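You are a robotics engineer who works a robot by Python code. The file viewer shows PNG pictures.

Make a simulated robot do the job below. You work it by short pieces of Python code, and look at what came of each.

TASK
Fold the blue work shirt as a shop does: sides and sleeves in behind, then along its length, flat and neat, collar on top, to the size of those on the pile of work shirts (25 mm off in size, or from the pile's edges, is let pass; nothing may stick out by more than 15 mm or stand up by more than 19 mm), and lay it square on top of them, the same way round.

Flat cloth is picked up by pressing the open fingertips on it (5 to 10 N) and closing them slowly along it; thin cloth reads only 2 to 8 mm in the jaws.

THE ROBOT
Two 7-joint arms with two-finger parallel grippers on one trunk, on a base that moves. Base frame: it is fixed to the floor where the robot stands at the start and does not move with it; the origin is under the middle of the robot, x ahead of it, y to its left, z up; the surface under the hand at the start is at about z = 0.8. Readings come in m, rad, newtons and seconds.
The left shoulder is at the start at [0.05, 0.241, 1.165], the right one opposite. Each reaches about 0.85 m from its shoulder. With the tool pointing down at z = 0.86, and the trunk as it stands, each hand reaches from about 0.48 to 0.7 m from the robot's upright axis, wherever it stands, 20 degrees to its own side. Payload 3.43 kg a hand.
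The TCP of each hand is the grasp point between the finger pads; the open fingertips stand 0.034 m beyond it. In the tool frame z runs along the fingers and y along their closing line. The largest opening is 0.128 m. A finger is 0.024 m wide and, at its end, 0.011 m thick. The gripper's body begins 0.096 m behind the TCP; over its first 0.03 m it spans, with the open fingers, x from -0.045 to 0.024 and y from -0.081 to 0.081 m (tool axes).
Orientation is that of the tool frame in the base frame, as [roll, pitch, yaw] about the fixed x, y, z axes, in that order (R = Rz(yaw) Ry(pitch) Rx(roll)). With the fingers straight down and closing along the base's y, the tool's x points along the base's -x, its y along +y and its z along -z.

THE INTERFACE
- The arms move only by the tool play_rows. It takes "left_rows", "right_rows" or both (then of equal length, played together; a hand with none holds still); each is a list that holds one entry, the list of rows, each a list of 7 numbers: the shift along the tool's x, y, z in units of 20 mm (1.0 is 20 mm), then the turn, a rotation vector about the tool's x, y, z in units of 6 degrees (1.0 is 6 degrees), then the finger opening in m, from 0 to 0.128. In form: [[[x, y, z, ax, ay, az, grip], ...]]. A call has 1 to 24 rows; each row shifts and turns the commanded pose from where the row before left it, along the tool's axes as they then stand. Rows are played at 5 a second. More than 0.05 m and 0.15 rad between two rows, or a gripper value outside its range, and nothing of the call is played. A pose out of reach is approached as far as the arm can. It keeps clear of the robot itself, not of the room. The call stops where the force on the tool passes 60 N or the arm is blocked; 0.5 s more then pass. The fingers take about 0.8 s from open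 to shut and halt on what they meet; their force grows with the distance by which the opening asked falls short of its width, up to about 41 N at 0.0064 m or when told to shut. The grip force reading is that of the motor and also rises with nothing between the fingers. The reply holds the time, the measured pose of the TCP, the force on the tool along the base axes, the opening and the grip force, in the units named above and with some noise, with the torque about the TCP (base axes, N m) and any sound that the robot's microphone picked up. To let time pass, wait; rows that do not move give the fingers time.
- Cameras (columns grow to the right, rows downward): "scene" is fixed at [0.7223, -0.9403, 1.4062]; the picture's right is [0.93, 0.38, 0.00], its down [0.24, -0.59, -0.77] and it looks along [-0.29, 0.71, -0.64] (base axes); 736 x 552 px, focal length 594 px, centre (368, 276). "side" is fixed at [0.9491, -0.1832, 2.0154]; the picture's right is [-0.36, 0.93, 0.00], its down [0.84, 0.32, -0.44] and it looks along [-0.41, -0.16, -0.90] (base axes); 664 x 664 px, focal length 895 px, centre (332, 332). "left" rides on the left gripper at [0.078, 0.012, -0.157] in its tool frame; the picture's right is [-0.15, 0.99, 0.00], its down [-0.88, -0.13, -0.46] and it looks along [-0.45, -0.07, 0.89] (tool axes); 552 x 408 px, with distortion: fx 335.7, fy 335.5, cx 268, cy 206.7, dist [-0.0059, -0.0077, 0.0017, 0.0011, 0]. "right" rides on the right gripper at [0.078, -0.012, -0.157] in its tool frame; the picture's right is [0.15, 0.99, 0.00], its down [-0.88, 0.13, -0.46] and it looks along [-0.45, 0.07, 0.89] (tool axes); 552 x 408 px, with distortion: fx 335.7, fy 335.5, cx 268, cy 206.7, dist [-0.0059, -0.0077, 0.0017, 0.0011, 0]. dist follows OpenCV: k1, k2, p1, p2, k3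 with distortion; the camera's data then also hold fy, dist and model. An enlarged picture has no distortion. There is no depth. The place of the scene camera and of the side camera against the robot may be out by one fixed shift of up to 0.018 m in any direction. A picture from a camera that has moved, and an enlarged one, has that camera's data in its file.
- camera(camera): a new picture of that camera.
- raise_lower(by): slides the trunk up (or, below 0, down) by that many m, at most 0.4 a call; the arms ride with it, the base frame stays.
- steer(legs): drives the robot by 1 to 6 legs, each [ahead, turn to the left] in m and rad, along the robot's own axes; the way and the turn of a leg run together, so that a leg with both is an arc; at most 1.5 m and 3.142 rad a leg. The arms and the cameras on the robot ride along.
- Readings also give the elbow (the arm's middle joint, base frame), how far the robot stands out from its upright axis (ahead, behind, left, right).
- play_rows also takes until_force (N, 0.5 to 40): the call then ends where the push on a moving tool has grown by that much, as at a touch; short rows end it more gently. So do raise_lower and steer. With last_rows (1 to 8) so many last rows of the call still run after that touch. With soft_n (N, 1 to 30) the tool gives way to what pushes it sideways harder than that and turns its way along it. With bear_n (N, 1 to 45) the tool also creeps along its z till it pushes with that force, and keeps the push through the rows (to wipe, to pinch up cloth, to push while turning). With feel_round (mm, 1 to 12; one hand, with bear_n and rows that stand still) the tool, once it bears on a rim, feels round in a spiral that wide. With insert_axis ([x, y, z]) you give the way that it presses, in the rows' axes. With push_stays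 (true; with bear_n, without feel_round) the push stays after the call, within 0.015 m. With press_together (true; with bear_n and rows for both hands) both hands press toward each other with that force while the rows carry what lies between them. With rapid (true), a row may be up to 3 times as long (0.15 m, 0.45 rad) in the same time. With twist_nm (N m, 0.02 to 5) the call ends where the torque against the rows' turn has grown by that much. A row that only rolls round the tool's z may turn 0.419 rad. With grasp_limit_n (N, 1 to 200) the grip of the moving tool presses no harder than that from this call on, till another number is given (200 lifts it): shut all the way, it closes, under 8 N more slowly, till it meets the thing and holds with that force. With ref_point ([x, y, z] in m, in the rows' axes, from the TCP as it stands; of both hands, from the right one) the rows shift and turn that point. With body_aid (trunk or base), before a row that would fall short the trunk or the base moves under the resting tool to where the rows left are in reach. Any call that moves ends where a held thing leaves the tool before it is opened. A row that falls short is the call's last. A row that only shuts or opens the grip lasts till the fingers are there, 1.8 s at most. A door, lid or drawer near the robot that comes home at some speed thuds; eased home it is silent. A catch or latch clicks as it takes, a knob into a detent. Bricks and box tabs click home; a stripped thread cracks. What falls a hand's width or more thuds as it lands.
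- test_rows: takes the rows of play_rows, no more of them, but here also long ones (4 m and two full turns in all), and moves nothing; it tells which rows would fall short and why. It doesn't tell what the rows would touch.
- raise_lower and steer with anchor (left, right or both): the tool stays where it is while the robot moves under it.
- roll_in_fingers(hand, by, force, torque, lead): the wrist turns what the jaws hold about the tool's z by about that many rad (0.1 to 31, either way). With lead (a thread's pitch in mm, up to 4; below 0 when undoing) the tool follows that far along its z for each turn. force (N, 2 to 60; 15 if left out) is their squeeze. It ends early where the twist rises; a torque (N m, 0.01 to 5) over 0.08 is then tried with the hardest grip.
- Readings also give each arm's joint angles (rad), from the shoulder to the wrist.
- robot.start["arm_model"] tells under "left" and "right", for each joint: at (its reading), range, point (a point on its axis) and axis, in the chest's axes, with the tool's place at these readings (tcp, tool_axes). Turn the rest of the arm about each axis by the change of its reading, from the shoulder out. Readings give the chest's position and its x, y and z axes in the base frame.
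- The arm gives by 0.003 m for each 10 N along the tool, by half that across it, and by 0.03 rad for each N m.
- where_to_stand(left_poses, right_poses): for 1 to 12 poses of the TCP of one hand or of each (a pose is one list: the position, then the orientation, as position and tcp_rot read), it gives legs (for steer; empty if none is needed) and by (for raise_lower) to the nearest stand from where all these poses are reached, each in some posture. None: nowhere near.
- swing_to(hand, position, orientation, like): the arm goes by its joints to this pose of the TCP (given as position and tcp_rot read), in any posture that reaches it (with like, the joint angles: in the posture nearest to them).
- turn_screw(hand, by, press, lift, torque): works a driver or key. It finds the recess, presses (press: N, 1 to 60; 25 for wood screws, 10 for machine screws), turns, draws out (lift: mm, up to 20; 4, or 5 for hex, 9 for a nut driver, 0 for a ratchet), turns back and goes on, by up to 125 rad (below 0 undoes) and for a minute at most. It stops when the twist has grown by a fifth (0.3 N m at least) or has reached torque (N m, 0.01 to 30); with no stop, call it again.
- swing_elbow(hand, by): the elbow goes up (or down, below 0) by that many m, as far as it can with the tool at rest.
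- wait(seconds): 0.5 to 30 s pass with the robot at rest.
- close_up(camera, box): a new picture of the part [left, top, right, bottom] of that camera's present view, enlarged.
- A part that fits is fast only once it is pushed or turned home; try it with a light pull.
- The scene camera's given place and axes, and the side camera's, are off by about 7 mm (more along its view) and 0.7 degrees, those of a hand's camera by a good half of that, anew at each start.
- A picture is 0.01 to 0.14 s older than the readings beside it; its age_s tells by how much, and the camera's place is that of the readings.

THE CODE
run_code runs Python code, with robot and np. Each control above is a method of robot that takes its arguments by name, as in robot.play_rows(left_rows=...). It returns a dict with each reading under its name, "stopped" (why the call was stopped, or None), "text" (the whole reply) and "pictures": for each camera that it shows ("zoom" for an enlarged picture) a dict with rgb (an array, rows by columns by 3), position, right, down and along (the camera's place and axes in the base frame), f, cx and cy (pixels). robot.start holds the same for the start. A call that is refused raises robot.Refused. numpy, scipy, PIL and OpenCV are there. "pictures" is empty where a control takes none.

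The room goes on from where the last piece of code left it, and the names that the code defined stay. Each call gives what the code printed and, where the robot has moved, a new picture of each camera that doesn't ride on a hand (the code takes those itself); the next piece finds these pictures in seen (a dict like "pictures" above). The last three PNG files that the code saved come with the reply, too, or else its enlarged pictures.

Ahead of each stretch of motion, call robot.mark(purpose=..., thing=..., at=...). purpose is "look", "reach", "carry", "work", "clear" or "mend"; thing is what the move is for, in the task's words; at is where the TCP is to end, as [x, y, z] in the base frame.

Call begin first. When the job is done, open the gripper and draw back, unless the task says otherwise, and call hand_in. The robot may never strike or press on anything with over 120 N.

Request:
begin()

```text
The code runs in /workdir/runs/start0.
time_s: 0.0
left_position: [0.4384, -0.0446, 1.0854]
left_tcp_rot: [-3.141, 0.0, -3.14]
left_force: [0.0, 0.0, 0.0]
left_wrist_torque: [0.0, 0.0, 0.0]
left_grip_width: 0.128
left_grasp_force: 0.0
left_joint angles: [1.881, 0.044, -1.47, 1.318, -1.295, 1.754, -1.826]
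left_elbow: [0.345, 0.235, 1.262]
right_position: [0.3495, -0.4585, 1.0385]
right_tcp_rot: [3.142, 0.0, -3.142]
right_force: [0.0, 0.0, 0.0]
right_wrist_torque: [0.0, 0.0, 0.0]
right_grip_width: 0.128
right_grasp_force: 0.0
right_joint angles: [2.335, 1.525, -1.998, 1.906, 1.717, -1.878, 0.394]
right_elbow: [0.079, -0.55, 1.181]
trunk travel left (down, up): [-0.336, 0.065]
robot x, y, heading: [0.0016, -0.0019, -0.003]
stands out: [0.48, 0.28, 0.3, 0.61]
chest position: [-0.0, 0.0, 1.1649]
chest axes: [[1.0, 0.0, 0.0], [0.0, 1.0, 0.0], [0.0, 0.0, 1.0]]
at 0 s; pictures: scene, side
```

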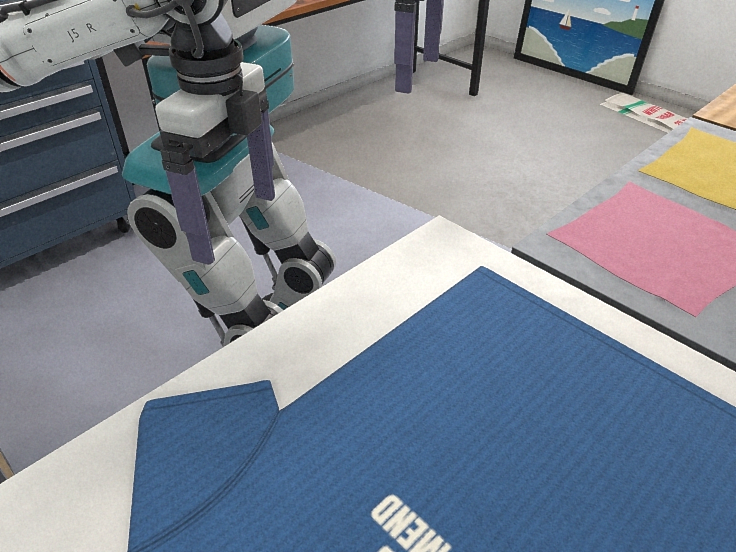

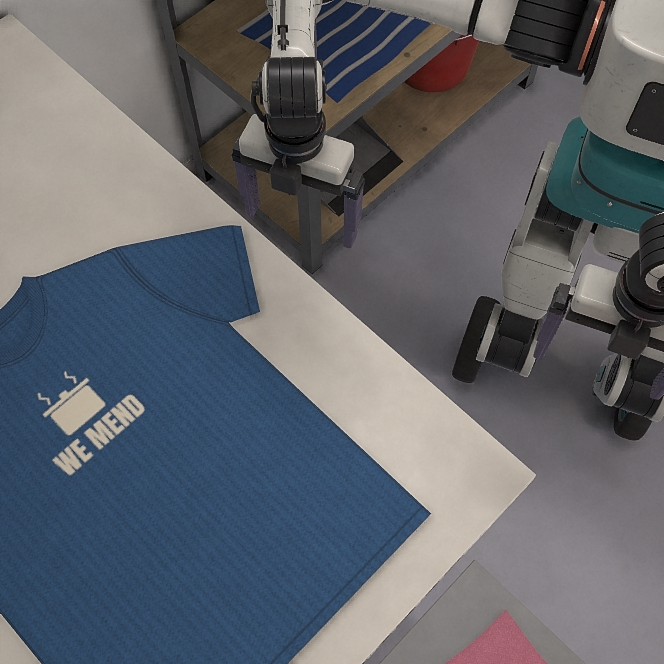

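```python
from PIL import Image
import json
print(robot.start.keys())
for k,v in robot.start.items():
    if k not in ('pictures','text'): print(k, v)
P={}
for c in ['left','right']:
    r=robot.camera(camera=c)
    p=r['pictures'][c]; P[c]=p
    print({k:v for k,v in p.items() if k!='rgb'})
    Image.fromarray(p['rgb']).save(f'{c}.png')
for c,p in robot.start['pictures'].items(): print(c,{k:v for k,v in p.items() if k!='rgb'})
```

```text
dict_keys(['stopped', 'text', 'time_s', 'left_position', 'left_tcp_rot', 'left_force', 'left_wrist_torque', 'left_grip_width', 'left_grasp_force', 'left_joint angles', 'left_elbow', 'right_position', 'right_tcp_rot', 'right_force', 'right_wrist_torque', 'right_grip_width', 'right_grasp_force', 'right_joint angles', 'right_elbow', 'trunk travel left (down, up)', 'robot x, y, heading', 'stands out', 'chest position', 'chest axes', 'pictures', 'arm_model'])
stopped None
time_s 0.0
left_position [0.4384, -0.0446, 1.0854]
left_tcp_rot [-3.141, 0.0, -3.14]
left_force [0.0, 0.0, 0.0]
left_wrist_torque [0.0, 0.0, 0.0]
left_grip_width 0.128
left_grasp_force 0.0
left_joint angles [1.881, 0.044, -1.47, 1.318, -1.295, 1.754, -1.826]
left_elbow [0.345, 0.235, 1.262]
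right_position [0.3495, -0.4585, 1.0385]
right_tcp_rot [3.142, 0.0, -3.142]
right_force [0.0, 0.0, 0.0]
right_wrist_torque [0.0, 0.0, 0.0]
right_grip_width 0.128
right_grasp_force 0.0
right_joint angles [2.335, 1.525, -1.998, 1.906, 1.717, -1.878, 0.394]
right_elbow [0.079, -0.55, 1.181]
trunk travel left (down, up) [-0.336, 0.065]
robot x, y, heading [0.0016, -0.0019, -0.003]
stands out [0.48, 0.28, 0.3, 0.61]
chest position [-0.0, 0.0, 1.1649]
chest axes [[1.0, 0.0, 0.0], [0.0, 1.0, 0.0], [0.0, 0.0, 1.0]]
arm_model {'left': {'at': [1.88094, 0.04433, -1.47044, 1.31807, -1.29538, 1.75318, -1.82561], 'range': [[-1.15192, 2.96706], [-0.40143, 2.56563], [-2.56563, 2.56563], [0.03491, 2.51327], [-2.86234, 2.86234], [-2.00713, 2.00713], [-3.00197, 3.00197]], 'point': [[0.05, 0.1767, 0.0], [0.05, 0.2411, 0.0], [0.1385, 0.2453, 0.0283], [0.3452, 0.235, 0.0967], [0.3874, 0.1495, 0.1195], [0.4382, -0.0445, 0.1565], [0.4382, -0.0446, 0.1015]], 'axis': [[0.0, -1.0, 0.0], [-0.3051, 0.0, 0.9523], [-0.9514, -0.0443, -0.3048], [0.3078, -0.1001, -0.9462], [-0.249, 0.9513, -0.1817], [0.9674, 0.2533, 0.0005], [-0.0006, 0.0001, 1.0]], 'slides': [False, False, False, False, False, False, False], 'tcp': [0.4384, -0.0446, -0.0795], 'tool_axes': [[-1.0, -0.0013, -0.0006], [-0.0013, 1.0, -0.0001], [0.0006, -0.0001, -1.0]]}, 'right': {'at': [2.33595, 1.52577, -1.99823, 1.90538, 1.71671, -1.87832, 0.39444], 'range': [[-1.15192, 2.96706], [-0.40143, 2.56563], [-2.56563, 2.56563], [0.03491, 2.51327], [-2.86234, 2.86234], [-2.00713, 2.00713], [-3.00197, 3.00197]], 'point': [[0.05, -0.1768, 0.0], [0.05, -0.2412, 0.0], [0.053, -0.3341, 0.0029], [0.0789, -0.55, 0.0163], [0.1702, -0.5334, 0.048], [0.3497, -0.4586, 0.1096], [0.3497, -0.4586, 0.0546]], 'axis': [[0.0, -1.0, 0.0], [0.6926, 0.0, -0.7213], [0.0325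, -0.999, 0.0312], [-0.3315, 0.0187, 0.9433], [0.88, 0.3667, 0.302], [0.3848, -0.923, -0.0007], [-0.0009, 0.0003, -1.0]], 'slides': [False, False, False, False, False, False, False], 'tcp': [0.3495, -0.4585, -0.1264], 'tool_axes': [[-1.0, -0.0006, 0.0009], [-0.0006, 1.0, 0.0003], [-0.0009, 0.0003, -1.0]]}}
{'position': array([ 0.3603, -0.0333,  1.2421]), 'right': array([ 1.448e-01,  9.895e-01, -6.000e-04]), 'down': array([ 0.8804, -0.1286,  0.4564]), 'along': array([ 0.4515, -0.0666, -0.8898]), 'f': 335.7, 'cx': 268.0, 'cy': 206.7, 'fy': 335.5, 'dist': array([-0.0059, -0.0077,  0.0017,  0.0011,  0.    ]), 'model': 'radial', 'age_s': 0.018}
{'position': array([ 0.2705, -0.4713,  1.1949]), 'right': array([-1.474e-01,  9.890e-01, -3.000e-04]), 'down': array([0.8808, 0.1314, 0.455 ]), 'along': array([ 0.4501,  0.0668, -0.8905]), 'f': 335.7, 'cx': 268.0, 'cy': 206.7, 'fy': 335.5, 'dist': array([-0.0059, -0.0077,  0.0017,  0.0011,  0.    ]), 'model': 'radial', 'age_s': 0.045}
scene {'position': array([ 0.7223, -0.9403,  1.4062]), 'right': array([0.9259, 0.3778, 0.    ]), 'down': array([ 0.2417, -0.5924, -0.7685]), 'along': array([-0.2903,  0.7116, -0.6398]), 'f': 594.4, 'cx': 368.0, 'cy': 276.0, 'age_s': 0.067}
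right {'position': array([ 0.2705, -0.4713,  1.1949]), 'right': array([-1.474e-01,  9.890e-01, -3.000e-04]), 'down': array([0.8808, 0.1314, 0.455 ]), 'along': array([ 0.4501,  0.0668, -0.8905]), 'f': 335.7, 'cx': 268.0, 'cy': 206.7, 'fy': 335.5, 'dist': array([-0.0059, -0.0077,  0.0017,  0.0011,  0.    ]), 'model': 'radial', 'age_s': 0.045}
left {'position': array([ 0.3603, -0.0333,  1.2421]), 'right': array([ 1.448e-01,  9.895e-01, -6.000e-04]), 'down': array([ 0.8804, -0.1286,  0.4564]), 'along': array([ 0.4515, -0.0666, -0.8898]), 'f': 335.7, 'cx': 268.0, 'cy': 206.7, 'fy': 335.5, 'dist': array([-0.0059, -0.0077,  0.0017,  0.0011,  0.    ]), 'model': 'radial', 'age_s': 0.018}
side {'position': array([ 0.9491, -0.1832,  2.0154]), 'right': array([-0.3562,  0.9344,  0.    ]), 'down': array([ 0.8411,  0.3206, -0.4356]), 'along': array([-0.4071, -0.1552, -0.9001]), 'f': 895.1, 'cx': 332.0, 'cy': 332.0, 'age_s': 0.092}
at 0 s; pictures: left.png, right.png
```

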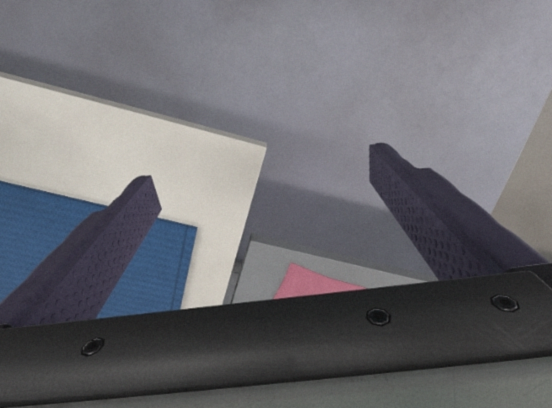

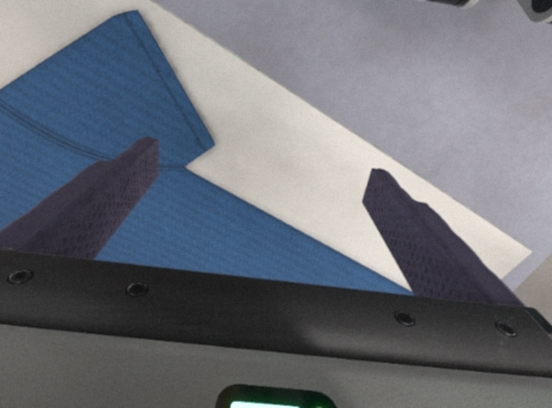

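```python
import cv2
from scipy.spatial.transform import Rotation as Rot
def proj(p,X):
    X=np.asarray(X,float); d=X-p['position']
    z=d@p['along']; x=(d@p['right'])/z; y=(d@p['down'])/z
    if 'dist' in p and p.get('dist') is not None:
        k1,k2,p1,p2,k3=p['dist']; r2=x*x+y*y; f=1+k1*r2+k2*r2*r2+k3*r2**3
        x,y=x*f+2*p1*x*y+p2*(r2+2*x*x), y*f+p1*(r2+2*y*y)+2*p2*x*y
        x=np.where(r2>2.5,1e3,x)
    u=p['cx']+p['f']*x; v=p['cy']+p.get('fy',p['f'])*y
    u=np.where(z>0.01,u,-1e4)
    return np.stack([u,v],-1)
def ray(p,u,v):
    x=(u-p['cx'])/p['f']; y=(v-p['cy'])/p.get('fy',p['f'])
    if p.get('dist') is not None:
        K=np.array([[p['f'],0,p['cx']],[0,p.get('fy',p['f']),p['cy']],[0,0,1]])
        x,y=cv2.undistortPoints(np.array([[[u,v]]],float),K,np.array(p['dist']))[0,0]
    d=p['along']+x*p['right']+y*p['down']; return d/np.linalg.norm(d)
def back(p,u,v,z=0.8):
    d=ray(p,u,v); t=(z-p['position'][2])/d[2]; return p['position']+t*d
def tri(obs):
    A=np.zeros((3,3));b=np.zeros(3)
    for p,u,v in obs:
        d=ray(p,u,v);M=np.eye(3)-np.outer(d,d);A+=M;b+=M@p['position']
    X=np.linalg.solve(A,b)
    return X,[np.round(proj(p,X)-[u,v],1) for p,u,v in obs]
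def ortho(p,x0,x1,y0,y1,res=0.002,z=0.8,grid=0.1):
    # up = +x, left = +y
    xs=np.arange(x1,x0,-res); ys=np.arange(y1,y0,-res)
    X,Y=np.meshgrid(xs,ys,indexing='ij')
    uv=proj(p,np.stack([X,Y,np.full_like(X,z)],-1)).astype(np.float32)
    im=cv2.remap(np.ascontiguousarray(p['rgb']),uv[...,0],uv[...,1],cv2.INTER_LINEAR)
    if grid:
        for gx in np.arange(np.ceil(x0/grid)*grid,x1,grid):
            r=int(round((x1-gx)/res)); cv2.line(im,(0,r),(im.shape[1],r),(255,255,0),1); cv2.putText(im,f'{gx:.2f}',(2,r-2),0,0.4,(255,0,0),1)
        for gy in np.arange(np.ceil(y0/grid)*grid,y1,grid):
            c=int(round((y1-gy)/res)); cv2.line(im,(c,0),(c,im.shape[0]),(255,255,0),1); cv2.putText(im,f'{gy:.2f}',(c+2,12),0,0.4,(255,0,0),1)
    return im
S=robot.start['pictures']
for c in ['scene','side']:
    Image.fromarray(ortho(S[c],-0.2,1.6,-1.4,1.0,0.0025)).save(f'o_{c}.png')
print(tri([(S['scene'],440,215),(S['side'],535,475),(P['left'],266,146),(P['right'],532,252)]))
print(tri([(S['scene'],482,266),(S['side'],431,514),(P['left'],197,226)]))
print(tri([(S['scene'],270,380),(S['side'],260,312),(P['right'],215,145)]))
print(tri([(S['scene'],146,401),(S['side'],241,226),(P['right'],137,10)]))
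```

```text
(array([ 0.4975218 , -0.04925847,  0.79031514]), [array([-2.1,  1.8]), array([-0.7, -3.9]), array([5.1, 0.6]), array([-2.2,  3.6])])
(array([ 0.60726098, -0.17242854,  0.79829141]), [array([-1.4,  0.5]), array([-3.3, -3.3]), array([4.9, 2. ])])
(array([ 0.40246001, -0.51219476,  0.79223369]), [array([-3.1,  2. ]), array([-1.4, -1.1]), array([4.8, 3.3])])
(array([ 0.27031452, -0.60219973,  0.79353902]), [array([-4.3,  0.5]), array([-2. , -1.5]), array([7.5, 5.9])])
at 0 s; pictures: o_scene.png, o_side.png
```

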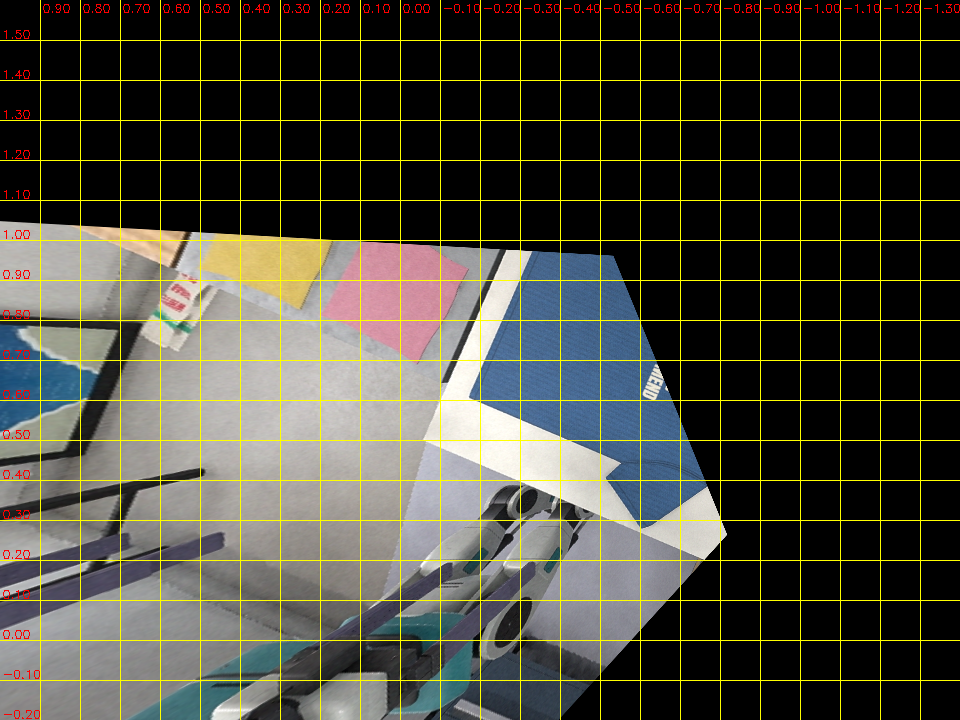

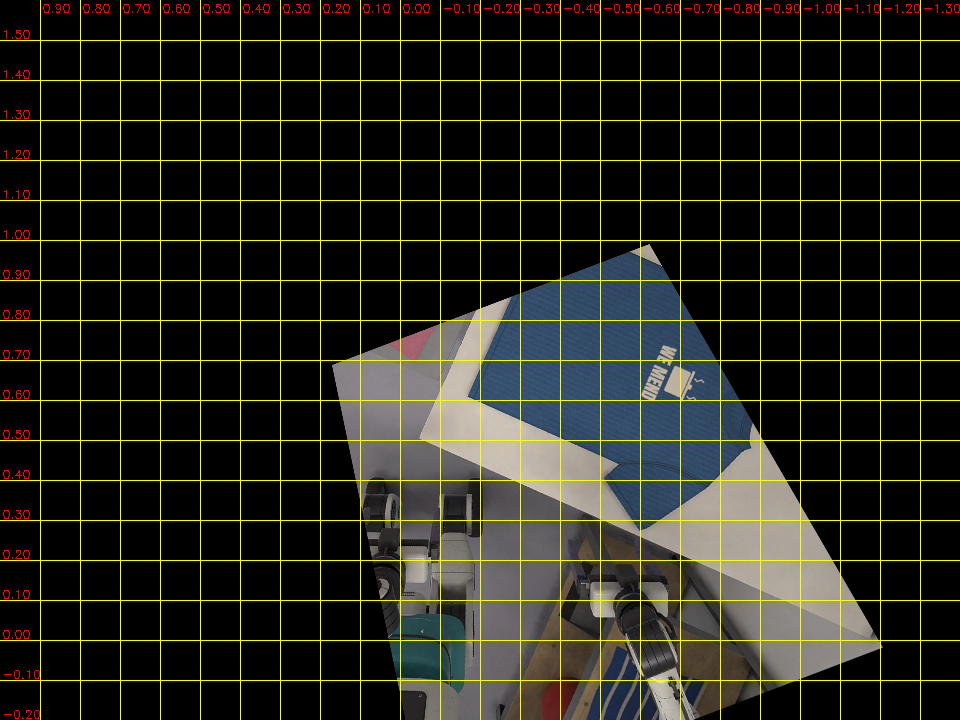

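```python
for n,(c,b) in enumerate([('side',[0,230,170,400]),('side',[130,200,300,370]),('scene',[90,350,330,550])]):
    r=robot.close_up(camera=c,box=b); p=r['pictures']['zoom']
    print(p['rgb'].shape,{k:v for k,v in p.items() if k!='rgb'})
    Image.fromarray(p['rgb']).save(f'z{n}.png')
```

```text
(664, 664, 3) {'position': array([ 0.9491, -0.1832,  2.0154]), 'right': array([-0.3562,  0.9344,  0.    ]), 'down': array([ 0.8411,  0.3206, -0.4356]), 'along': array([-0.4071, -0.1552, -0.9001]), 'f': 3496.1, 'cx': 1296.8, 'cy': 398.4, 'age_s': 0.092}
(664, 664, 3) {'position': array([ 0.9491, -0.1832,  2.0154]), 'right': array([-0.3562,  0.9344,  0.    ]), 'down': array([ 0.8411,  0.3206, -0.4356]), 'along': array([-0.4071, -0.1552, -0.9001]), 'f': 3496.1, 'cx': 789.0, 'cy': 515.6, 'age_s': 0.092}
(552, 736, 3) {'position': array([ 0.7223, -0.9403,  1.4062]), 'right': array([0.9259, 0.3778, 0.    ]), 'down': array([ 0.2417, -0.5924, -0.7685]), 'along': array([-0.2903,  0.7116, -0.6398]), 'f': 1640.6, 'cx': 804.1, 'cy': -204.2, 'age_s': 0.067}
at 0 s; pictures: z0.png, z1.png, z2.png
```

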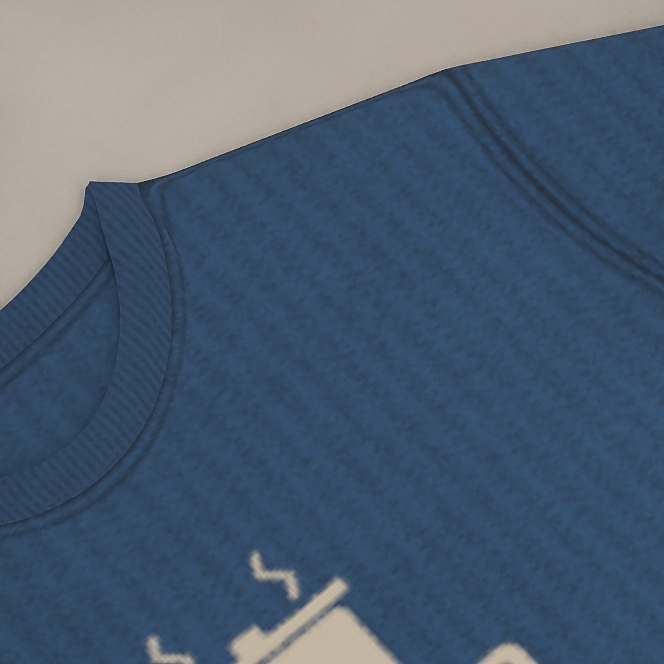

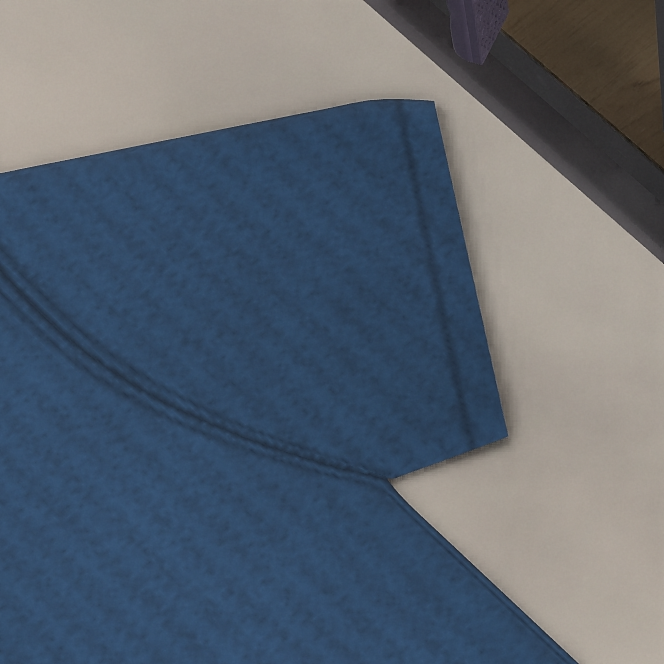

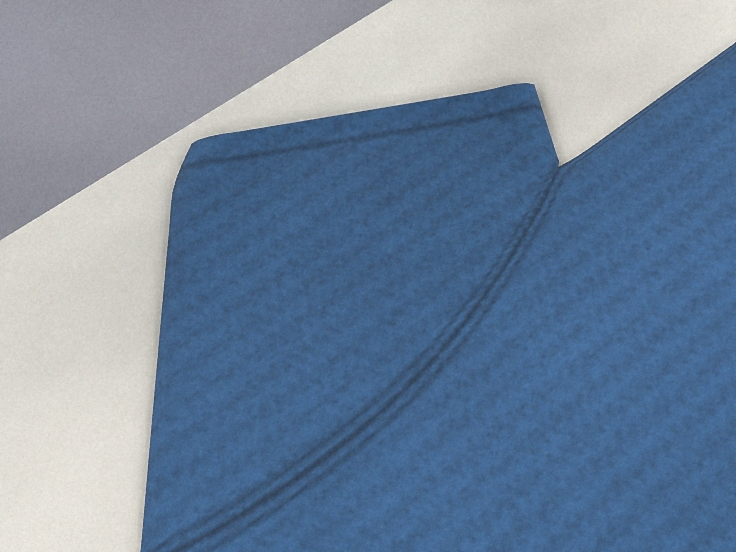

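```python
R0=np.diag([-1.,1,-1])
def Rz(a): return Rot.from_euler('z',a,degrees=True).as_matrix()
def Ry(a): return Rot.from_euler('y',a,degrees=True).as_matrix()
def Rx(a): return Rot.from_euler('x',a,degrees=True).as_matrix()
def rpy(R): return Rot.from_matrix(R).as_euler('xyz').tolist()
last=dict(robot.start)
def upd(r):
    for k,v in r.items():
        if k not in('pictures',): last[k]=v
    return r
def pose(h): return np.array(last[h+'_position']),Rot.from_euler('xyz',last[h+'_tcp_rot']).as_matrix()
G={'left':0.128,'right':0.128}
def to_rows(p0,R0_,seq):
    rows=[];p,R=p0,R0_
    for q,Q,g in seq:
        rows.append([*(R.T@(np.asarray(q)-p)/0.02),*(Rot.from_matrix(R.T@Q).as_rotvec()/np.radians(6)),float(g)])
        p,R=np.asarray(q),Q
    return [[float(x) for x in r] for r in rows]
def interp(p0,Ra,g0,p1,Rb,g1,n,ease=True):
    rv=Rot.from_matrix(Ra.T@Rb).as_rotvec(); out=[]
    for i in range(1,n+1):
        s=i/n
        if ease: s=0.5*s+0.5*(3*s*s-2*s**3)
        out.append((np.asarray(p0)+(np.asarray(p1)-p0)*s,Ra@Rot.from_rotvec(rv*s).as_matrix(),g0+(g1-g0)*s))
    return out
def nrows(p0,Ra,p1,Rb,step=0.035,ang=0.11):
    return max(1,int(np.ceil(max(np.linalg.norm(np.asarray(p1)-p0)/step,np.linalg.norm(Rot.from_matrix(Ra.T@Rb).as_rotvec())/ang))))
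def brief(r=None):
    r=r or last
    print('t',r.get('time_s'),'stopped',r.get('stopped'))
    for h in('left','right'):
        print(' ',h,r[h+'_position'],np.round(np.degrees(r[h+'_tcp_rot']),1),'F',r[h+'_force'],'w',r[h+'_grip_width'],'gf',r[h+'_grasp_force'],'q',r[h+'_joint angles'])
    print('  base',r.get('robot x, y, heading'),'chest',r.get('chest position'),'out',r.get('stands out'))
def goto_rows(tg,n=None,step=0.035,ang=0.11):
    if n is None: n=max(nrows(*pose(h),t[0],t[1],step,ang) for h,t in tg.items())
    return {h+'_rows':[to_rows(*pose(h),interp(*pose(h),G[h],t[0],t[1],t[2],n))] for h,t in tg.items()}
def snap(c,name=None):
    p=robot.camera(camera=c)['pictures'][c]
    if name: Image.fromarray(p['rgb']).save(name)
    return p
tg={'left':([0.50,0.02,1.30],Rz(-25)@Ry(-32)@R0,0.128),'right':([0.36,-0.50,1.28],Rz(-55)@Ry(-35)@R0,0.128)}
kw=goto_rows(tg); print(len(kw['left_rows'][0]))
print(robot.test_rows(**kw)['text'])
```

```text
11
right hand would fall short: row 7, 8, 10 (row 7: joint 1, 6 at its end (1 is at the shoulder); short by 0.016 m and 0.07 rad; another posture of the arm reaches the last pose; with body_aid the robot looks for a place from which the rows are in reach)
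at 0 s; pictures: scene, side
```

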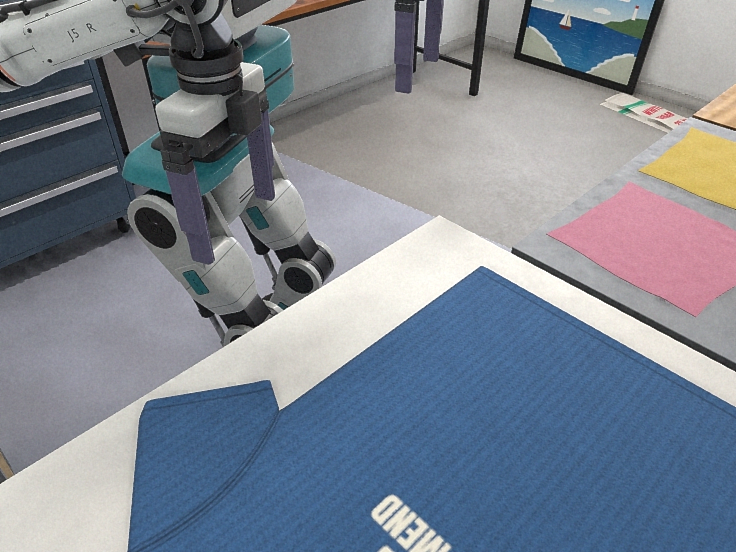

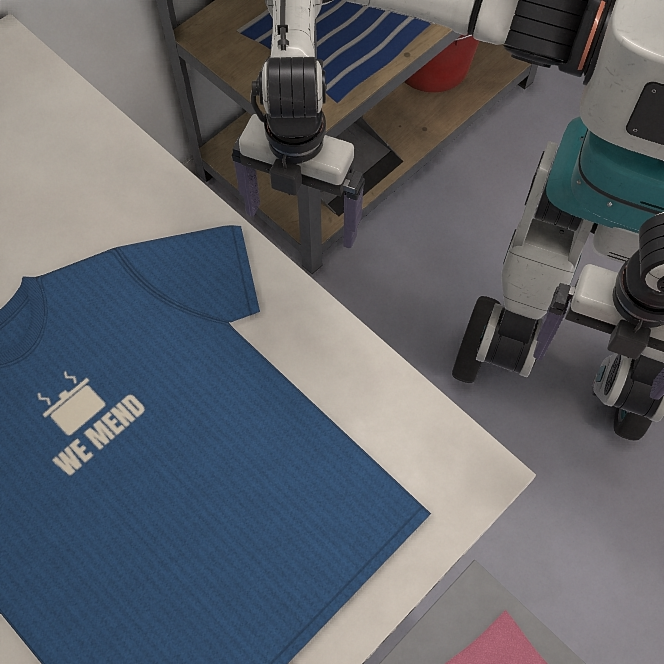

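```python
AM=robot.start['arm_model']
from scipy.optimize import least_squares
def fk(h,q,allp=False):
    m=AM[h]; R=np.eye(3); t=np.zeros(3); pts=[];axs=[]
    for i in range(7):
        a=np.array(m['axis'][i]); a/=np.linalg.norm(a); p=np.array(m['point'][i])
        pts.append(R@p+t); axs.append(R@a)
        th=q[i]-m['at'][i]; K=np.array([[0,-a[2],a[1]],[a[2],0,-a[0]],[-a[1],a[0],0]])
        Ri=np.eye(3)+np.sin(th)*K+(1-np.cos(th))*K@K
        t=t+R@(p-Ri@p); R=R@Ri
    P_=R@np.array(m['tcp'])+t; Q=R@np.array(m['tool_axes']).T
    return (P_,Q,np.array(pts),np.array(axs)) if allp else (P_,Q)
def ik(h,p,Q,q0,it=80):
    # p,Q in chest frame
    rg=np.array(AM[h]['range']); q=np.array(q0,float)
    for k in range(it):
        P_,R,pts,axs=fk(h,q,True)
        e=np.r_[p-P_,0.2*Rot.from_matrix(Q@R.T).as_rotvec()]
        if np.linalg.norm(e)<3e-4: break
        J=np.vstack([np.cross(axs,P_-pts).T,0.2*axs.T])
        free=np.ones(7,bool)
        for _ in range(3):
            Jf=J*free; dq=Jf.T@np.linalg.solve(Jf@Jf.T+2e-4*np.eye(6),e)
            bad=((q<=rg[:,0]+0.021)&(dq<0))|((q>=rg[:,1]-0.021)&(dq>0))
            if not bad.any(): break
            free&=~bad
        s=np.abs(dq).max(); 
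        if s>0.3: dq*=0.3/s
        q=np.clip(q+dq,rg[:,0]+0.02,rg[:,1]-0.02)
    return q,np.linalg.norm(e)
for h in('left','right'):
    m=AM[h];pt=np.array(m['point']);print(h,np.linalg.norm(pt[3]-pt[1]),np.linalg.norm(pt[5]-pt[3]),np.linalg.norm(pt[5]-m['tcp']))
for t in [([0.42,-0.52,1.20],Rz(-50)@Ry(-35)@R0,0.128),([0.45,-0.55,1.22],Rz(-55)@Ry(-40)@R0,0.128),([0.48,-0.55,1.28],Rz(-50)@Ry(-40)@R0,0.128)]:
    tg['right']=t
    print(robot.test_rows(**goto_rows(tg))['text'])
```

```text
left 0.3106946089007661 0.3005749324211851 0.2360001059321796
right 0.3105774299591006 0.30065177531489823 0.23600010593217963
every row is in reach
every row is in reach
every row is in reach
at 0 s; pictures: scene, side
```

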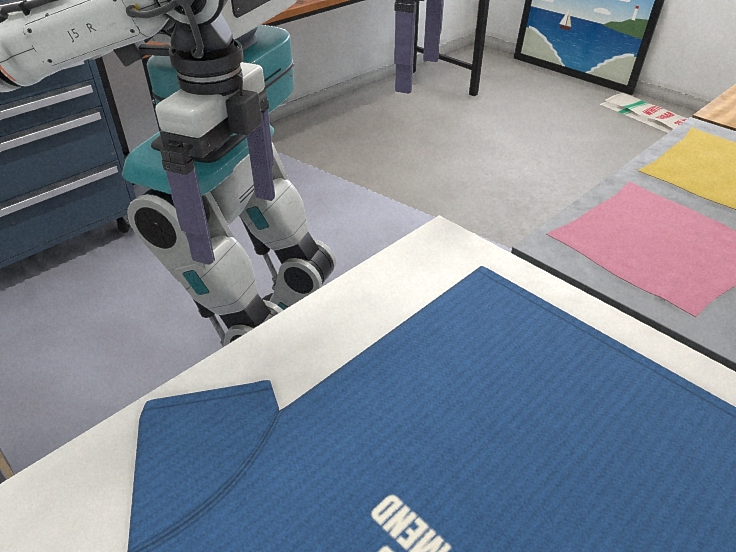

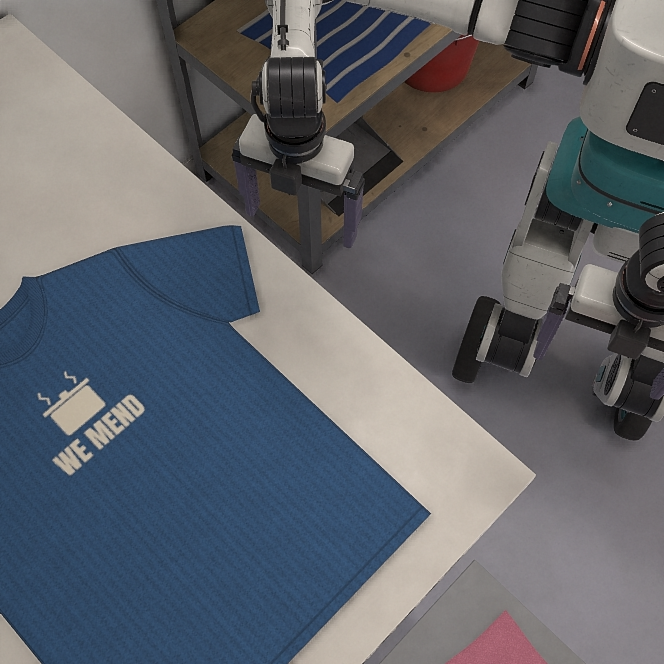

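```python
tg={'left':([0.56,0.02,1.28],Rz(-22)@Ry(-32)@R0,0.128),'right':([0.46,-0.53,1.25],Rz(-52)@Ry(-35)@R0,0.128)}
kw=goto_rows(tg); print(robot.test_rows(**kw)['text'])
robot.mark(purpose='look',thing='pile of work shirts and blue work shirt',at=[0.46,-0.53,1.25])
r=upd(robot.play_rows(**kw)); brief(r)
L1=snap('left','left.png'); R1=snap('right','right.png')
```

```text
every row is in reach
t 2.5 stopped None
  left [0.5599, 0.0203, 1.2806] [-179.9   31.8  157.9] F [-4.9, 0.0, -0.4] w 0.128 gf 0.0 q [2.114, 0.215, -1.333, 1.141, -1.531, 1.639, -2.536]
  right [0.4606, -0.5307, 1.2507] [-180.    34.6  127.8] F [-1.2, 0.2, 0.2] w 0.128 gf 0.1 q [2.491, 1.136, -1.862, 1.524, 1.318, -1.909, 1.066]
  base [0.0016, -0.0019, -0.003] chest [-0.0, 0.0, 1.1647] out [0.61, 0.28, 0.36, 0.6]
at 2 s; pictures: scene, side, left.png, right.png
```

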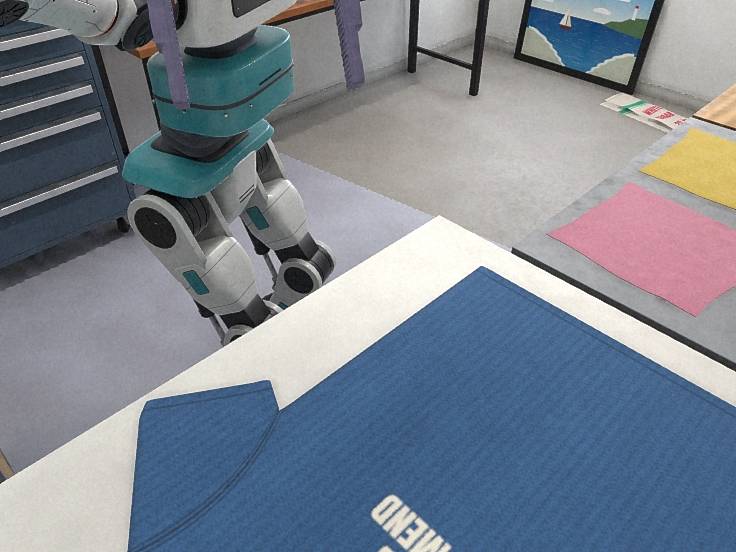

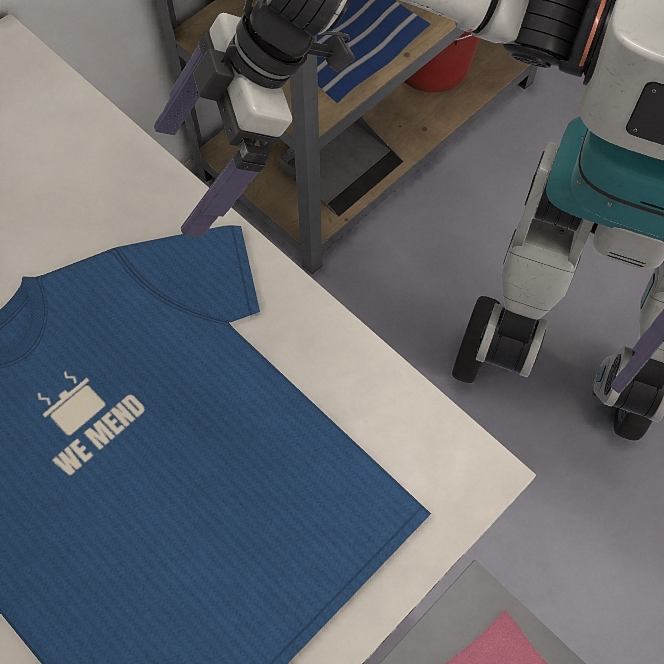

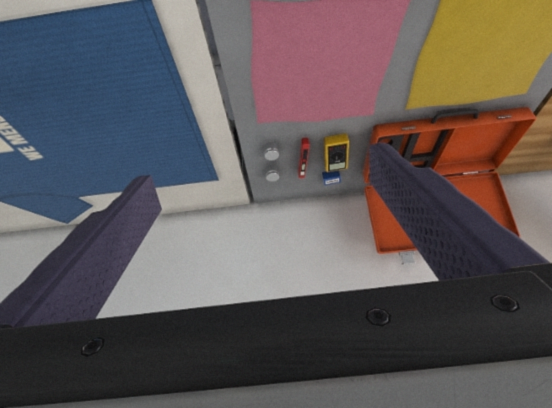

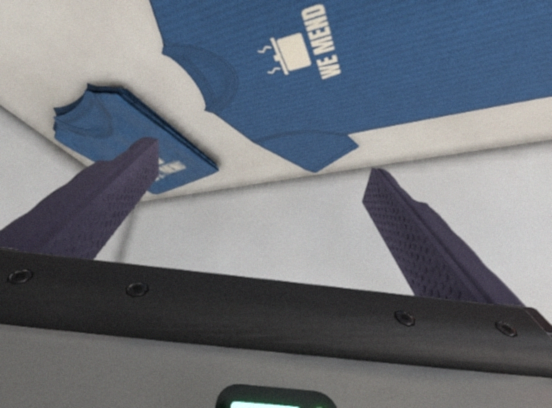

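```python
r=robot.close_up(camera='right',box=[30,60,240,215]); ZP=r['pictures']['zoom']; Image.fromarray(ZP['rgb']).resize((1104,816),Image.BICUBIC).save('z0.png')
a=back(S['side'],535,475,0.795); b=back(S['side'],15,15,0.795); print(a,b,np.degrees(np.arctan2(a[0]-b[0],a[1]-b[1])))
a=back(S['scene'],440,215,0.795); b=back(S['scene'],0,483,0.795); print(a,b,np.degrees(np.arctan2(a[0]-b[0],a[1]-b[1])))
TH=-24.0
TF=Rz(TH)
def T2B(u,v,z): return TF@np.array([u,v,z])
def B2T(X): return TF.T@np.asarray(X)
def orthoT(p,u0,u1,v0,v1,res=0.002,z=0.795,grid=0.1,gain=1.0):
    pp=dict(p)
    for k in('position','right','down','along'): pp[k]=TF.T@p[k]
    if gain!=1: pp['rgb']=np.clip(p['rgb']*gain,0,255).astype(np.uint8)
    return ortho(pp,u0,u1,v0,v1,res,z,grid)
Image.fromarray(orthoT(R1,0.4,1.6,-1.4,0.3,0.0016)).save('o1.png')
Image.fromarray(orthoT(L1,0.4,1.6,-1.4,0.3,0.0016)).save('o2.png')
```

```text
[ 0.50419203 -0.04736332  0.795     ] [ 0.00196846 -1.16441749  0.795     ] 24.208513089530108
[ 0.50116351 -0.0488245   0.795     ] [ 0.19735954 -0.75750108  0.795     ] 23.20442594761286
at 2 s; pictures: z0.png, o1.png, o2.png
```

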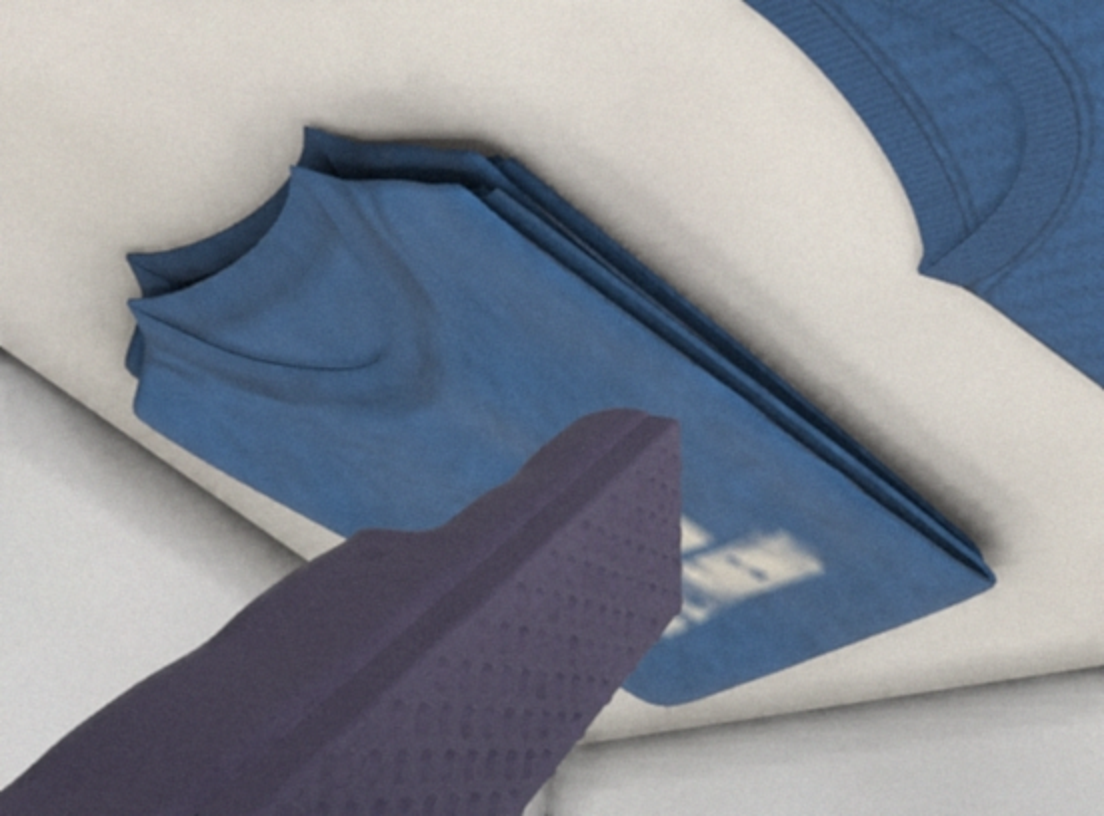

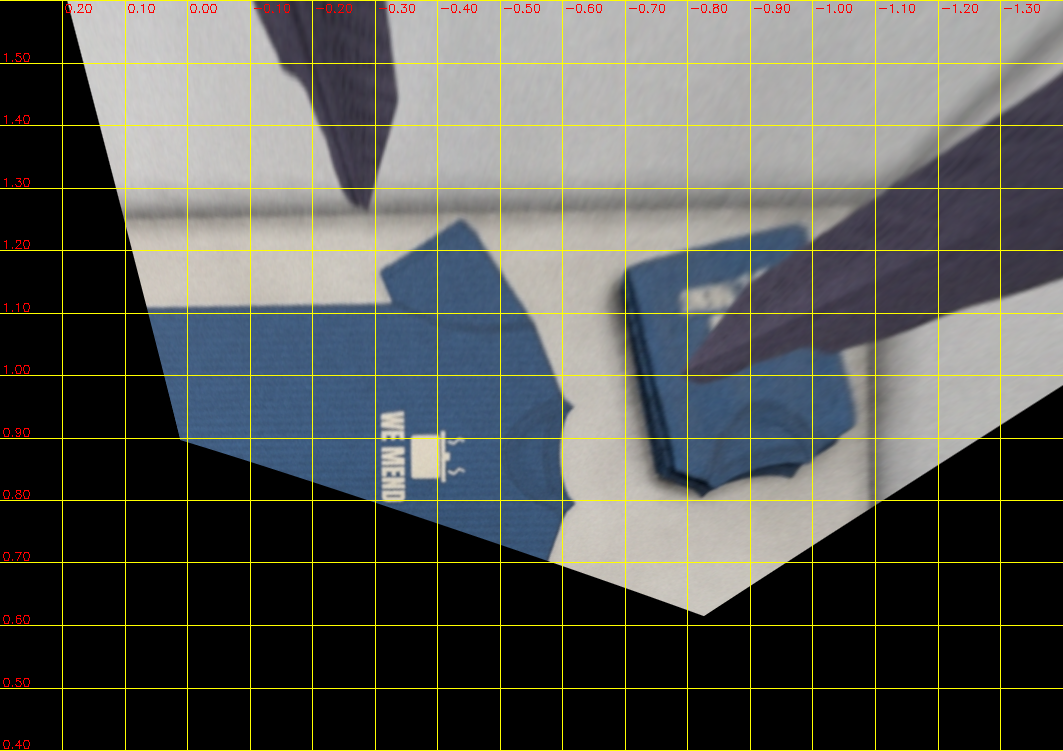

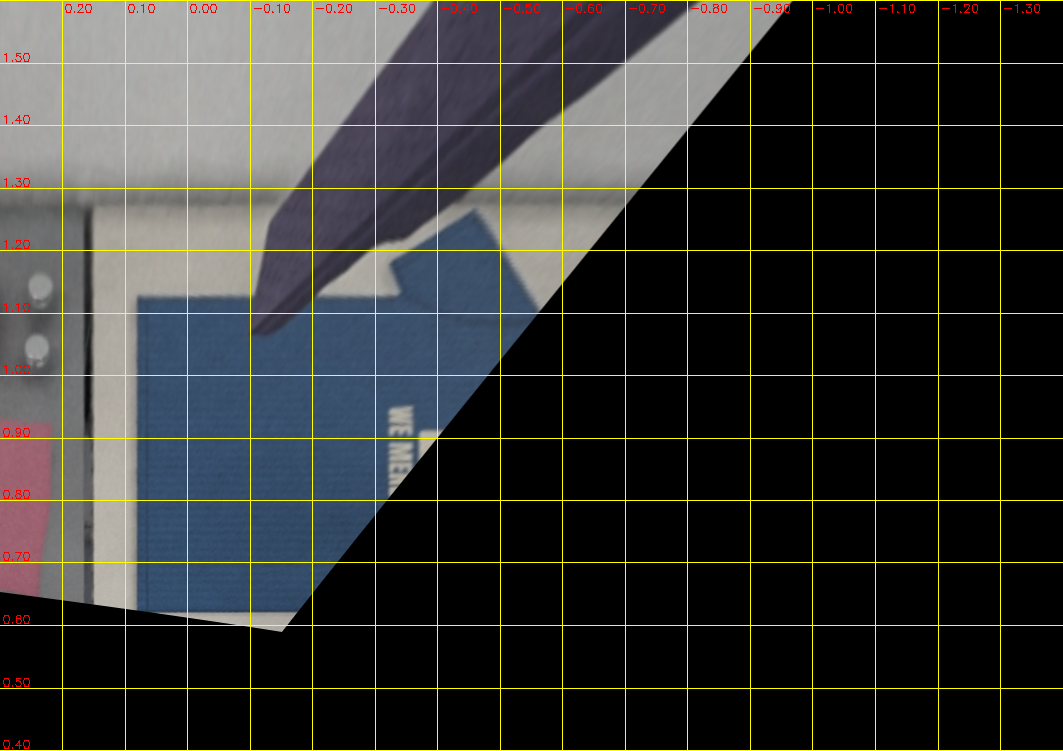

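```python
sd=seen['side']; sc=seen['scene']
for n,uv,z in [('post foot',(312,271),0),('post2 foot',(207,180),0),('far foot',(525,88),0),('wheelR',(470,360),0.05),('wheelL',(632,420),0.05),('tablecorner',(15,15),0.795)]:
    X=back(sd,*uv,z); print(n,X.round(3),B2T(X).round(3))
X=back(sd,312,271,0)
for z in np.arange(0,1.6,0.2): print(round(z,1),proj(sd,X+[0,0,z]).round(0),proj(sc,X+[0,0,z]).round(0))
r=robot.close_up(camera='side',box=[130,0,430,300]); Image.fromarray(r['pictures']['zoom']['rgb']).save('z0.png')
r=robot.close_up(camera='side',box=[364,0,664,460]); Image.fromarray(r['pictures']['zoom']['rgb']).save('z1.png')
r=robot.close_up(camera='scene',box=[0,0,480,360]); Image.fromarray(r['pictures']['zoom']['rgb']).save('z2.png')
```

```text
post foot [-0.108 -0.641  0.   ] [ 0.162 -0.63   0.   ]
post2 foot [-0.271 -1.013  0.   ] [ 0.164 -1.036  0.   ]
far foot [-0.89  -0.289  0.   ] [-0.696 -0.626  0.   ]
wheelR [ 0.012 -0.186  0.05 ] [ 0.086 -0.165  0.05 ]
wheelL [0.024 0.212 0.05 ] [-0.064  0.203  0.05 ]
tablecorner [ 0.002 -1.164  0.795] [ 0.475 -1.063  0.795]
0.0 [312. 271.] [ 80. 585.]
0.2 [310. 229.] [ 50. 542.]
0.4 [308. 180.] [ 13. 490.]
0.6 [306. 121.] [-34. 424.]
0.8 [303.  48.] [-95. 338.]
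1.0 [299. -43.] [-178.  221.]
1.2 [ 295. -161.] [-298.   53.]
1.4 [ 288. -319.] [-484. -208.]
at 2 s; pictures: z0.png, z1.png, z2.png
```

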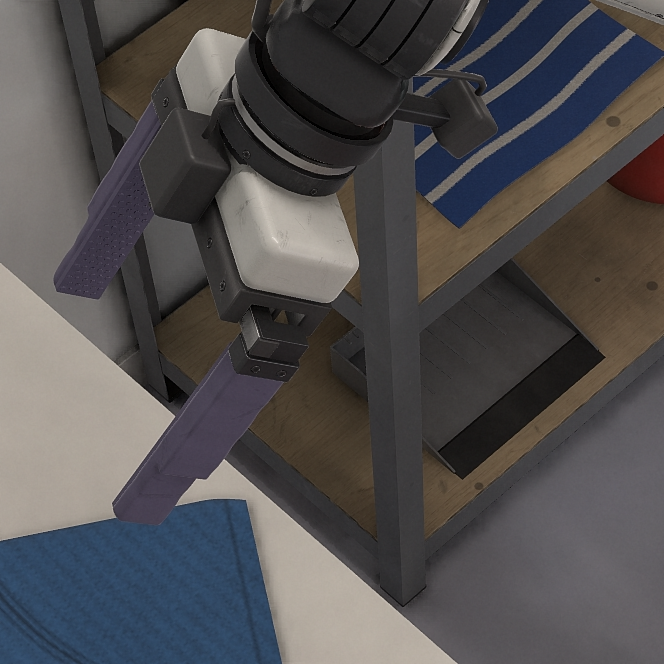

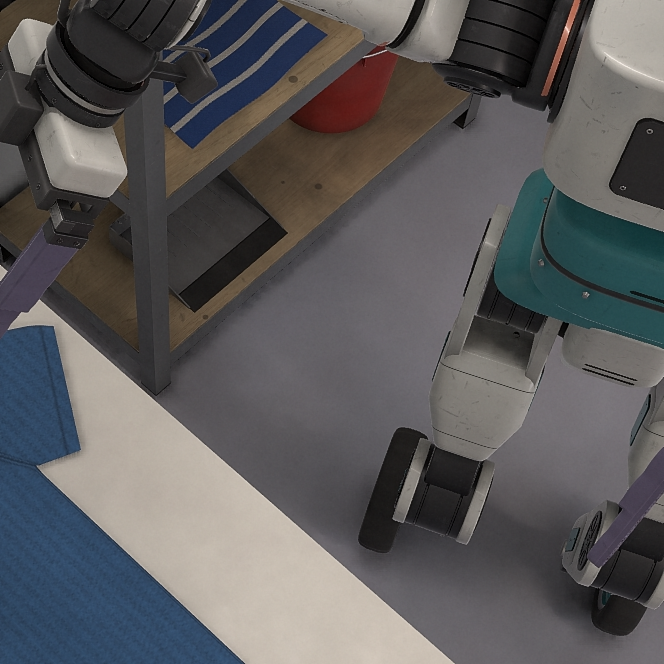

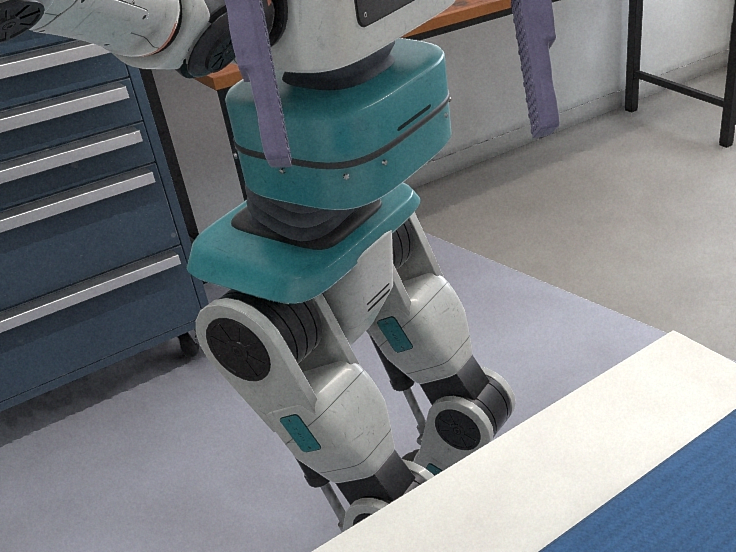

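```python
import time
def TR(yaw,tilt=0): return TF@Rz(yaw)@Ry(-tilt)@R0
def P6(p,R): return [*map(float,p),*rpy(R)]
for lp,rp in [([P6(T2B(0.7325,0.063,0.833),TR(-90))],[P6(T2B(0.7325,-0.56,0.833),TR(90))]),
              ([P6(T2B(1.10,-0.72,1.17),TR(-25,85))],[P6(T2B(1.14,-0.90,1.17),TR(-12,85))]),
              ([P6(T2B(1.10,-0.70,0.87),TR(-25,0))],[P6(T2B(1.14,-0.90,0.87),TR(-12,0))])]:
    try:
        r=robot.where_to_stand(left_poses=lp,right_poses=rp); print(r['text'])
        x=np.array([0.0016,-0.0019]);th=-0.003
        for d,a in r.get('legs') or []:
            x=x+d*np.sinc(a/2/np.pi)*np.array([np.cos(th+a/2),np.sin(th+a/2)]); th+=a
        print(B2T([*x,0]),np.degrees(th)-TH)
    except Exception as e: print('err',e)
print('cabinet',B2T(back(sc,122,232,0)),B2T(back(sc,0,300,0)))
# pile top corners in the enlarged right picture (picture was shown at 2x)
for z in (0.825,0.835):
  print(z,[ (n,B2T(back(ZP,u/2,v/2,z)).round(3)[:2].tolist()) for n,(u,v) in dict(fl=(995,580),fr=(655,708),nr=(135,410),nl=(465,185),cr=(130,300),cl=(293,167),txt=(823,570)).items()])
```

```text
legs: [[0.0, -0.588], [0.2704, 0.0], [0.0, 0.326]]
by: 0.0
[ 0.26863897 -0.04739701  0.        ] 8.816618429033188
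legs: None
by: None
[ 0.00223447 -0.00108496  0.        ] 23.828112661460754
legs: None
by: None
[ 0.00223447 -0.00108496  0.        ] 23.828112661460754
cabinet [-1.06920801  0.07668086  0.        ] [-0.9795551 -0.4241736  0.       ]
0.825 [('fl', [1.13, -0.671]), ('fr', [1.198, -0.945]), ('nr', [0.895, -1.017]), ('nl', [0.83, -0.749]), ('cr', [0.838, -0.949]), ('cl', [0.802, -0.811]), ('txt', [1.098, -0.757])]
0.835 [('fl', [1.117, -0.663]), ('fr', [1.184, -0.931]), ('nr', [0.887, -1.002]), ('nl', [0.823, -0.739]), ('cr', [0.831, -0.935]), ('cl', [0.796, -0.8]), ('txt', [1.087, -0.747])]
at 2 s; pictures: scene, side
```

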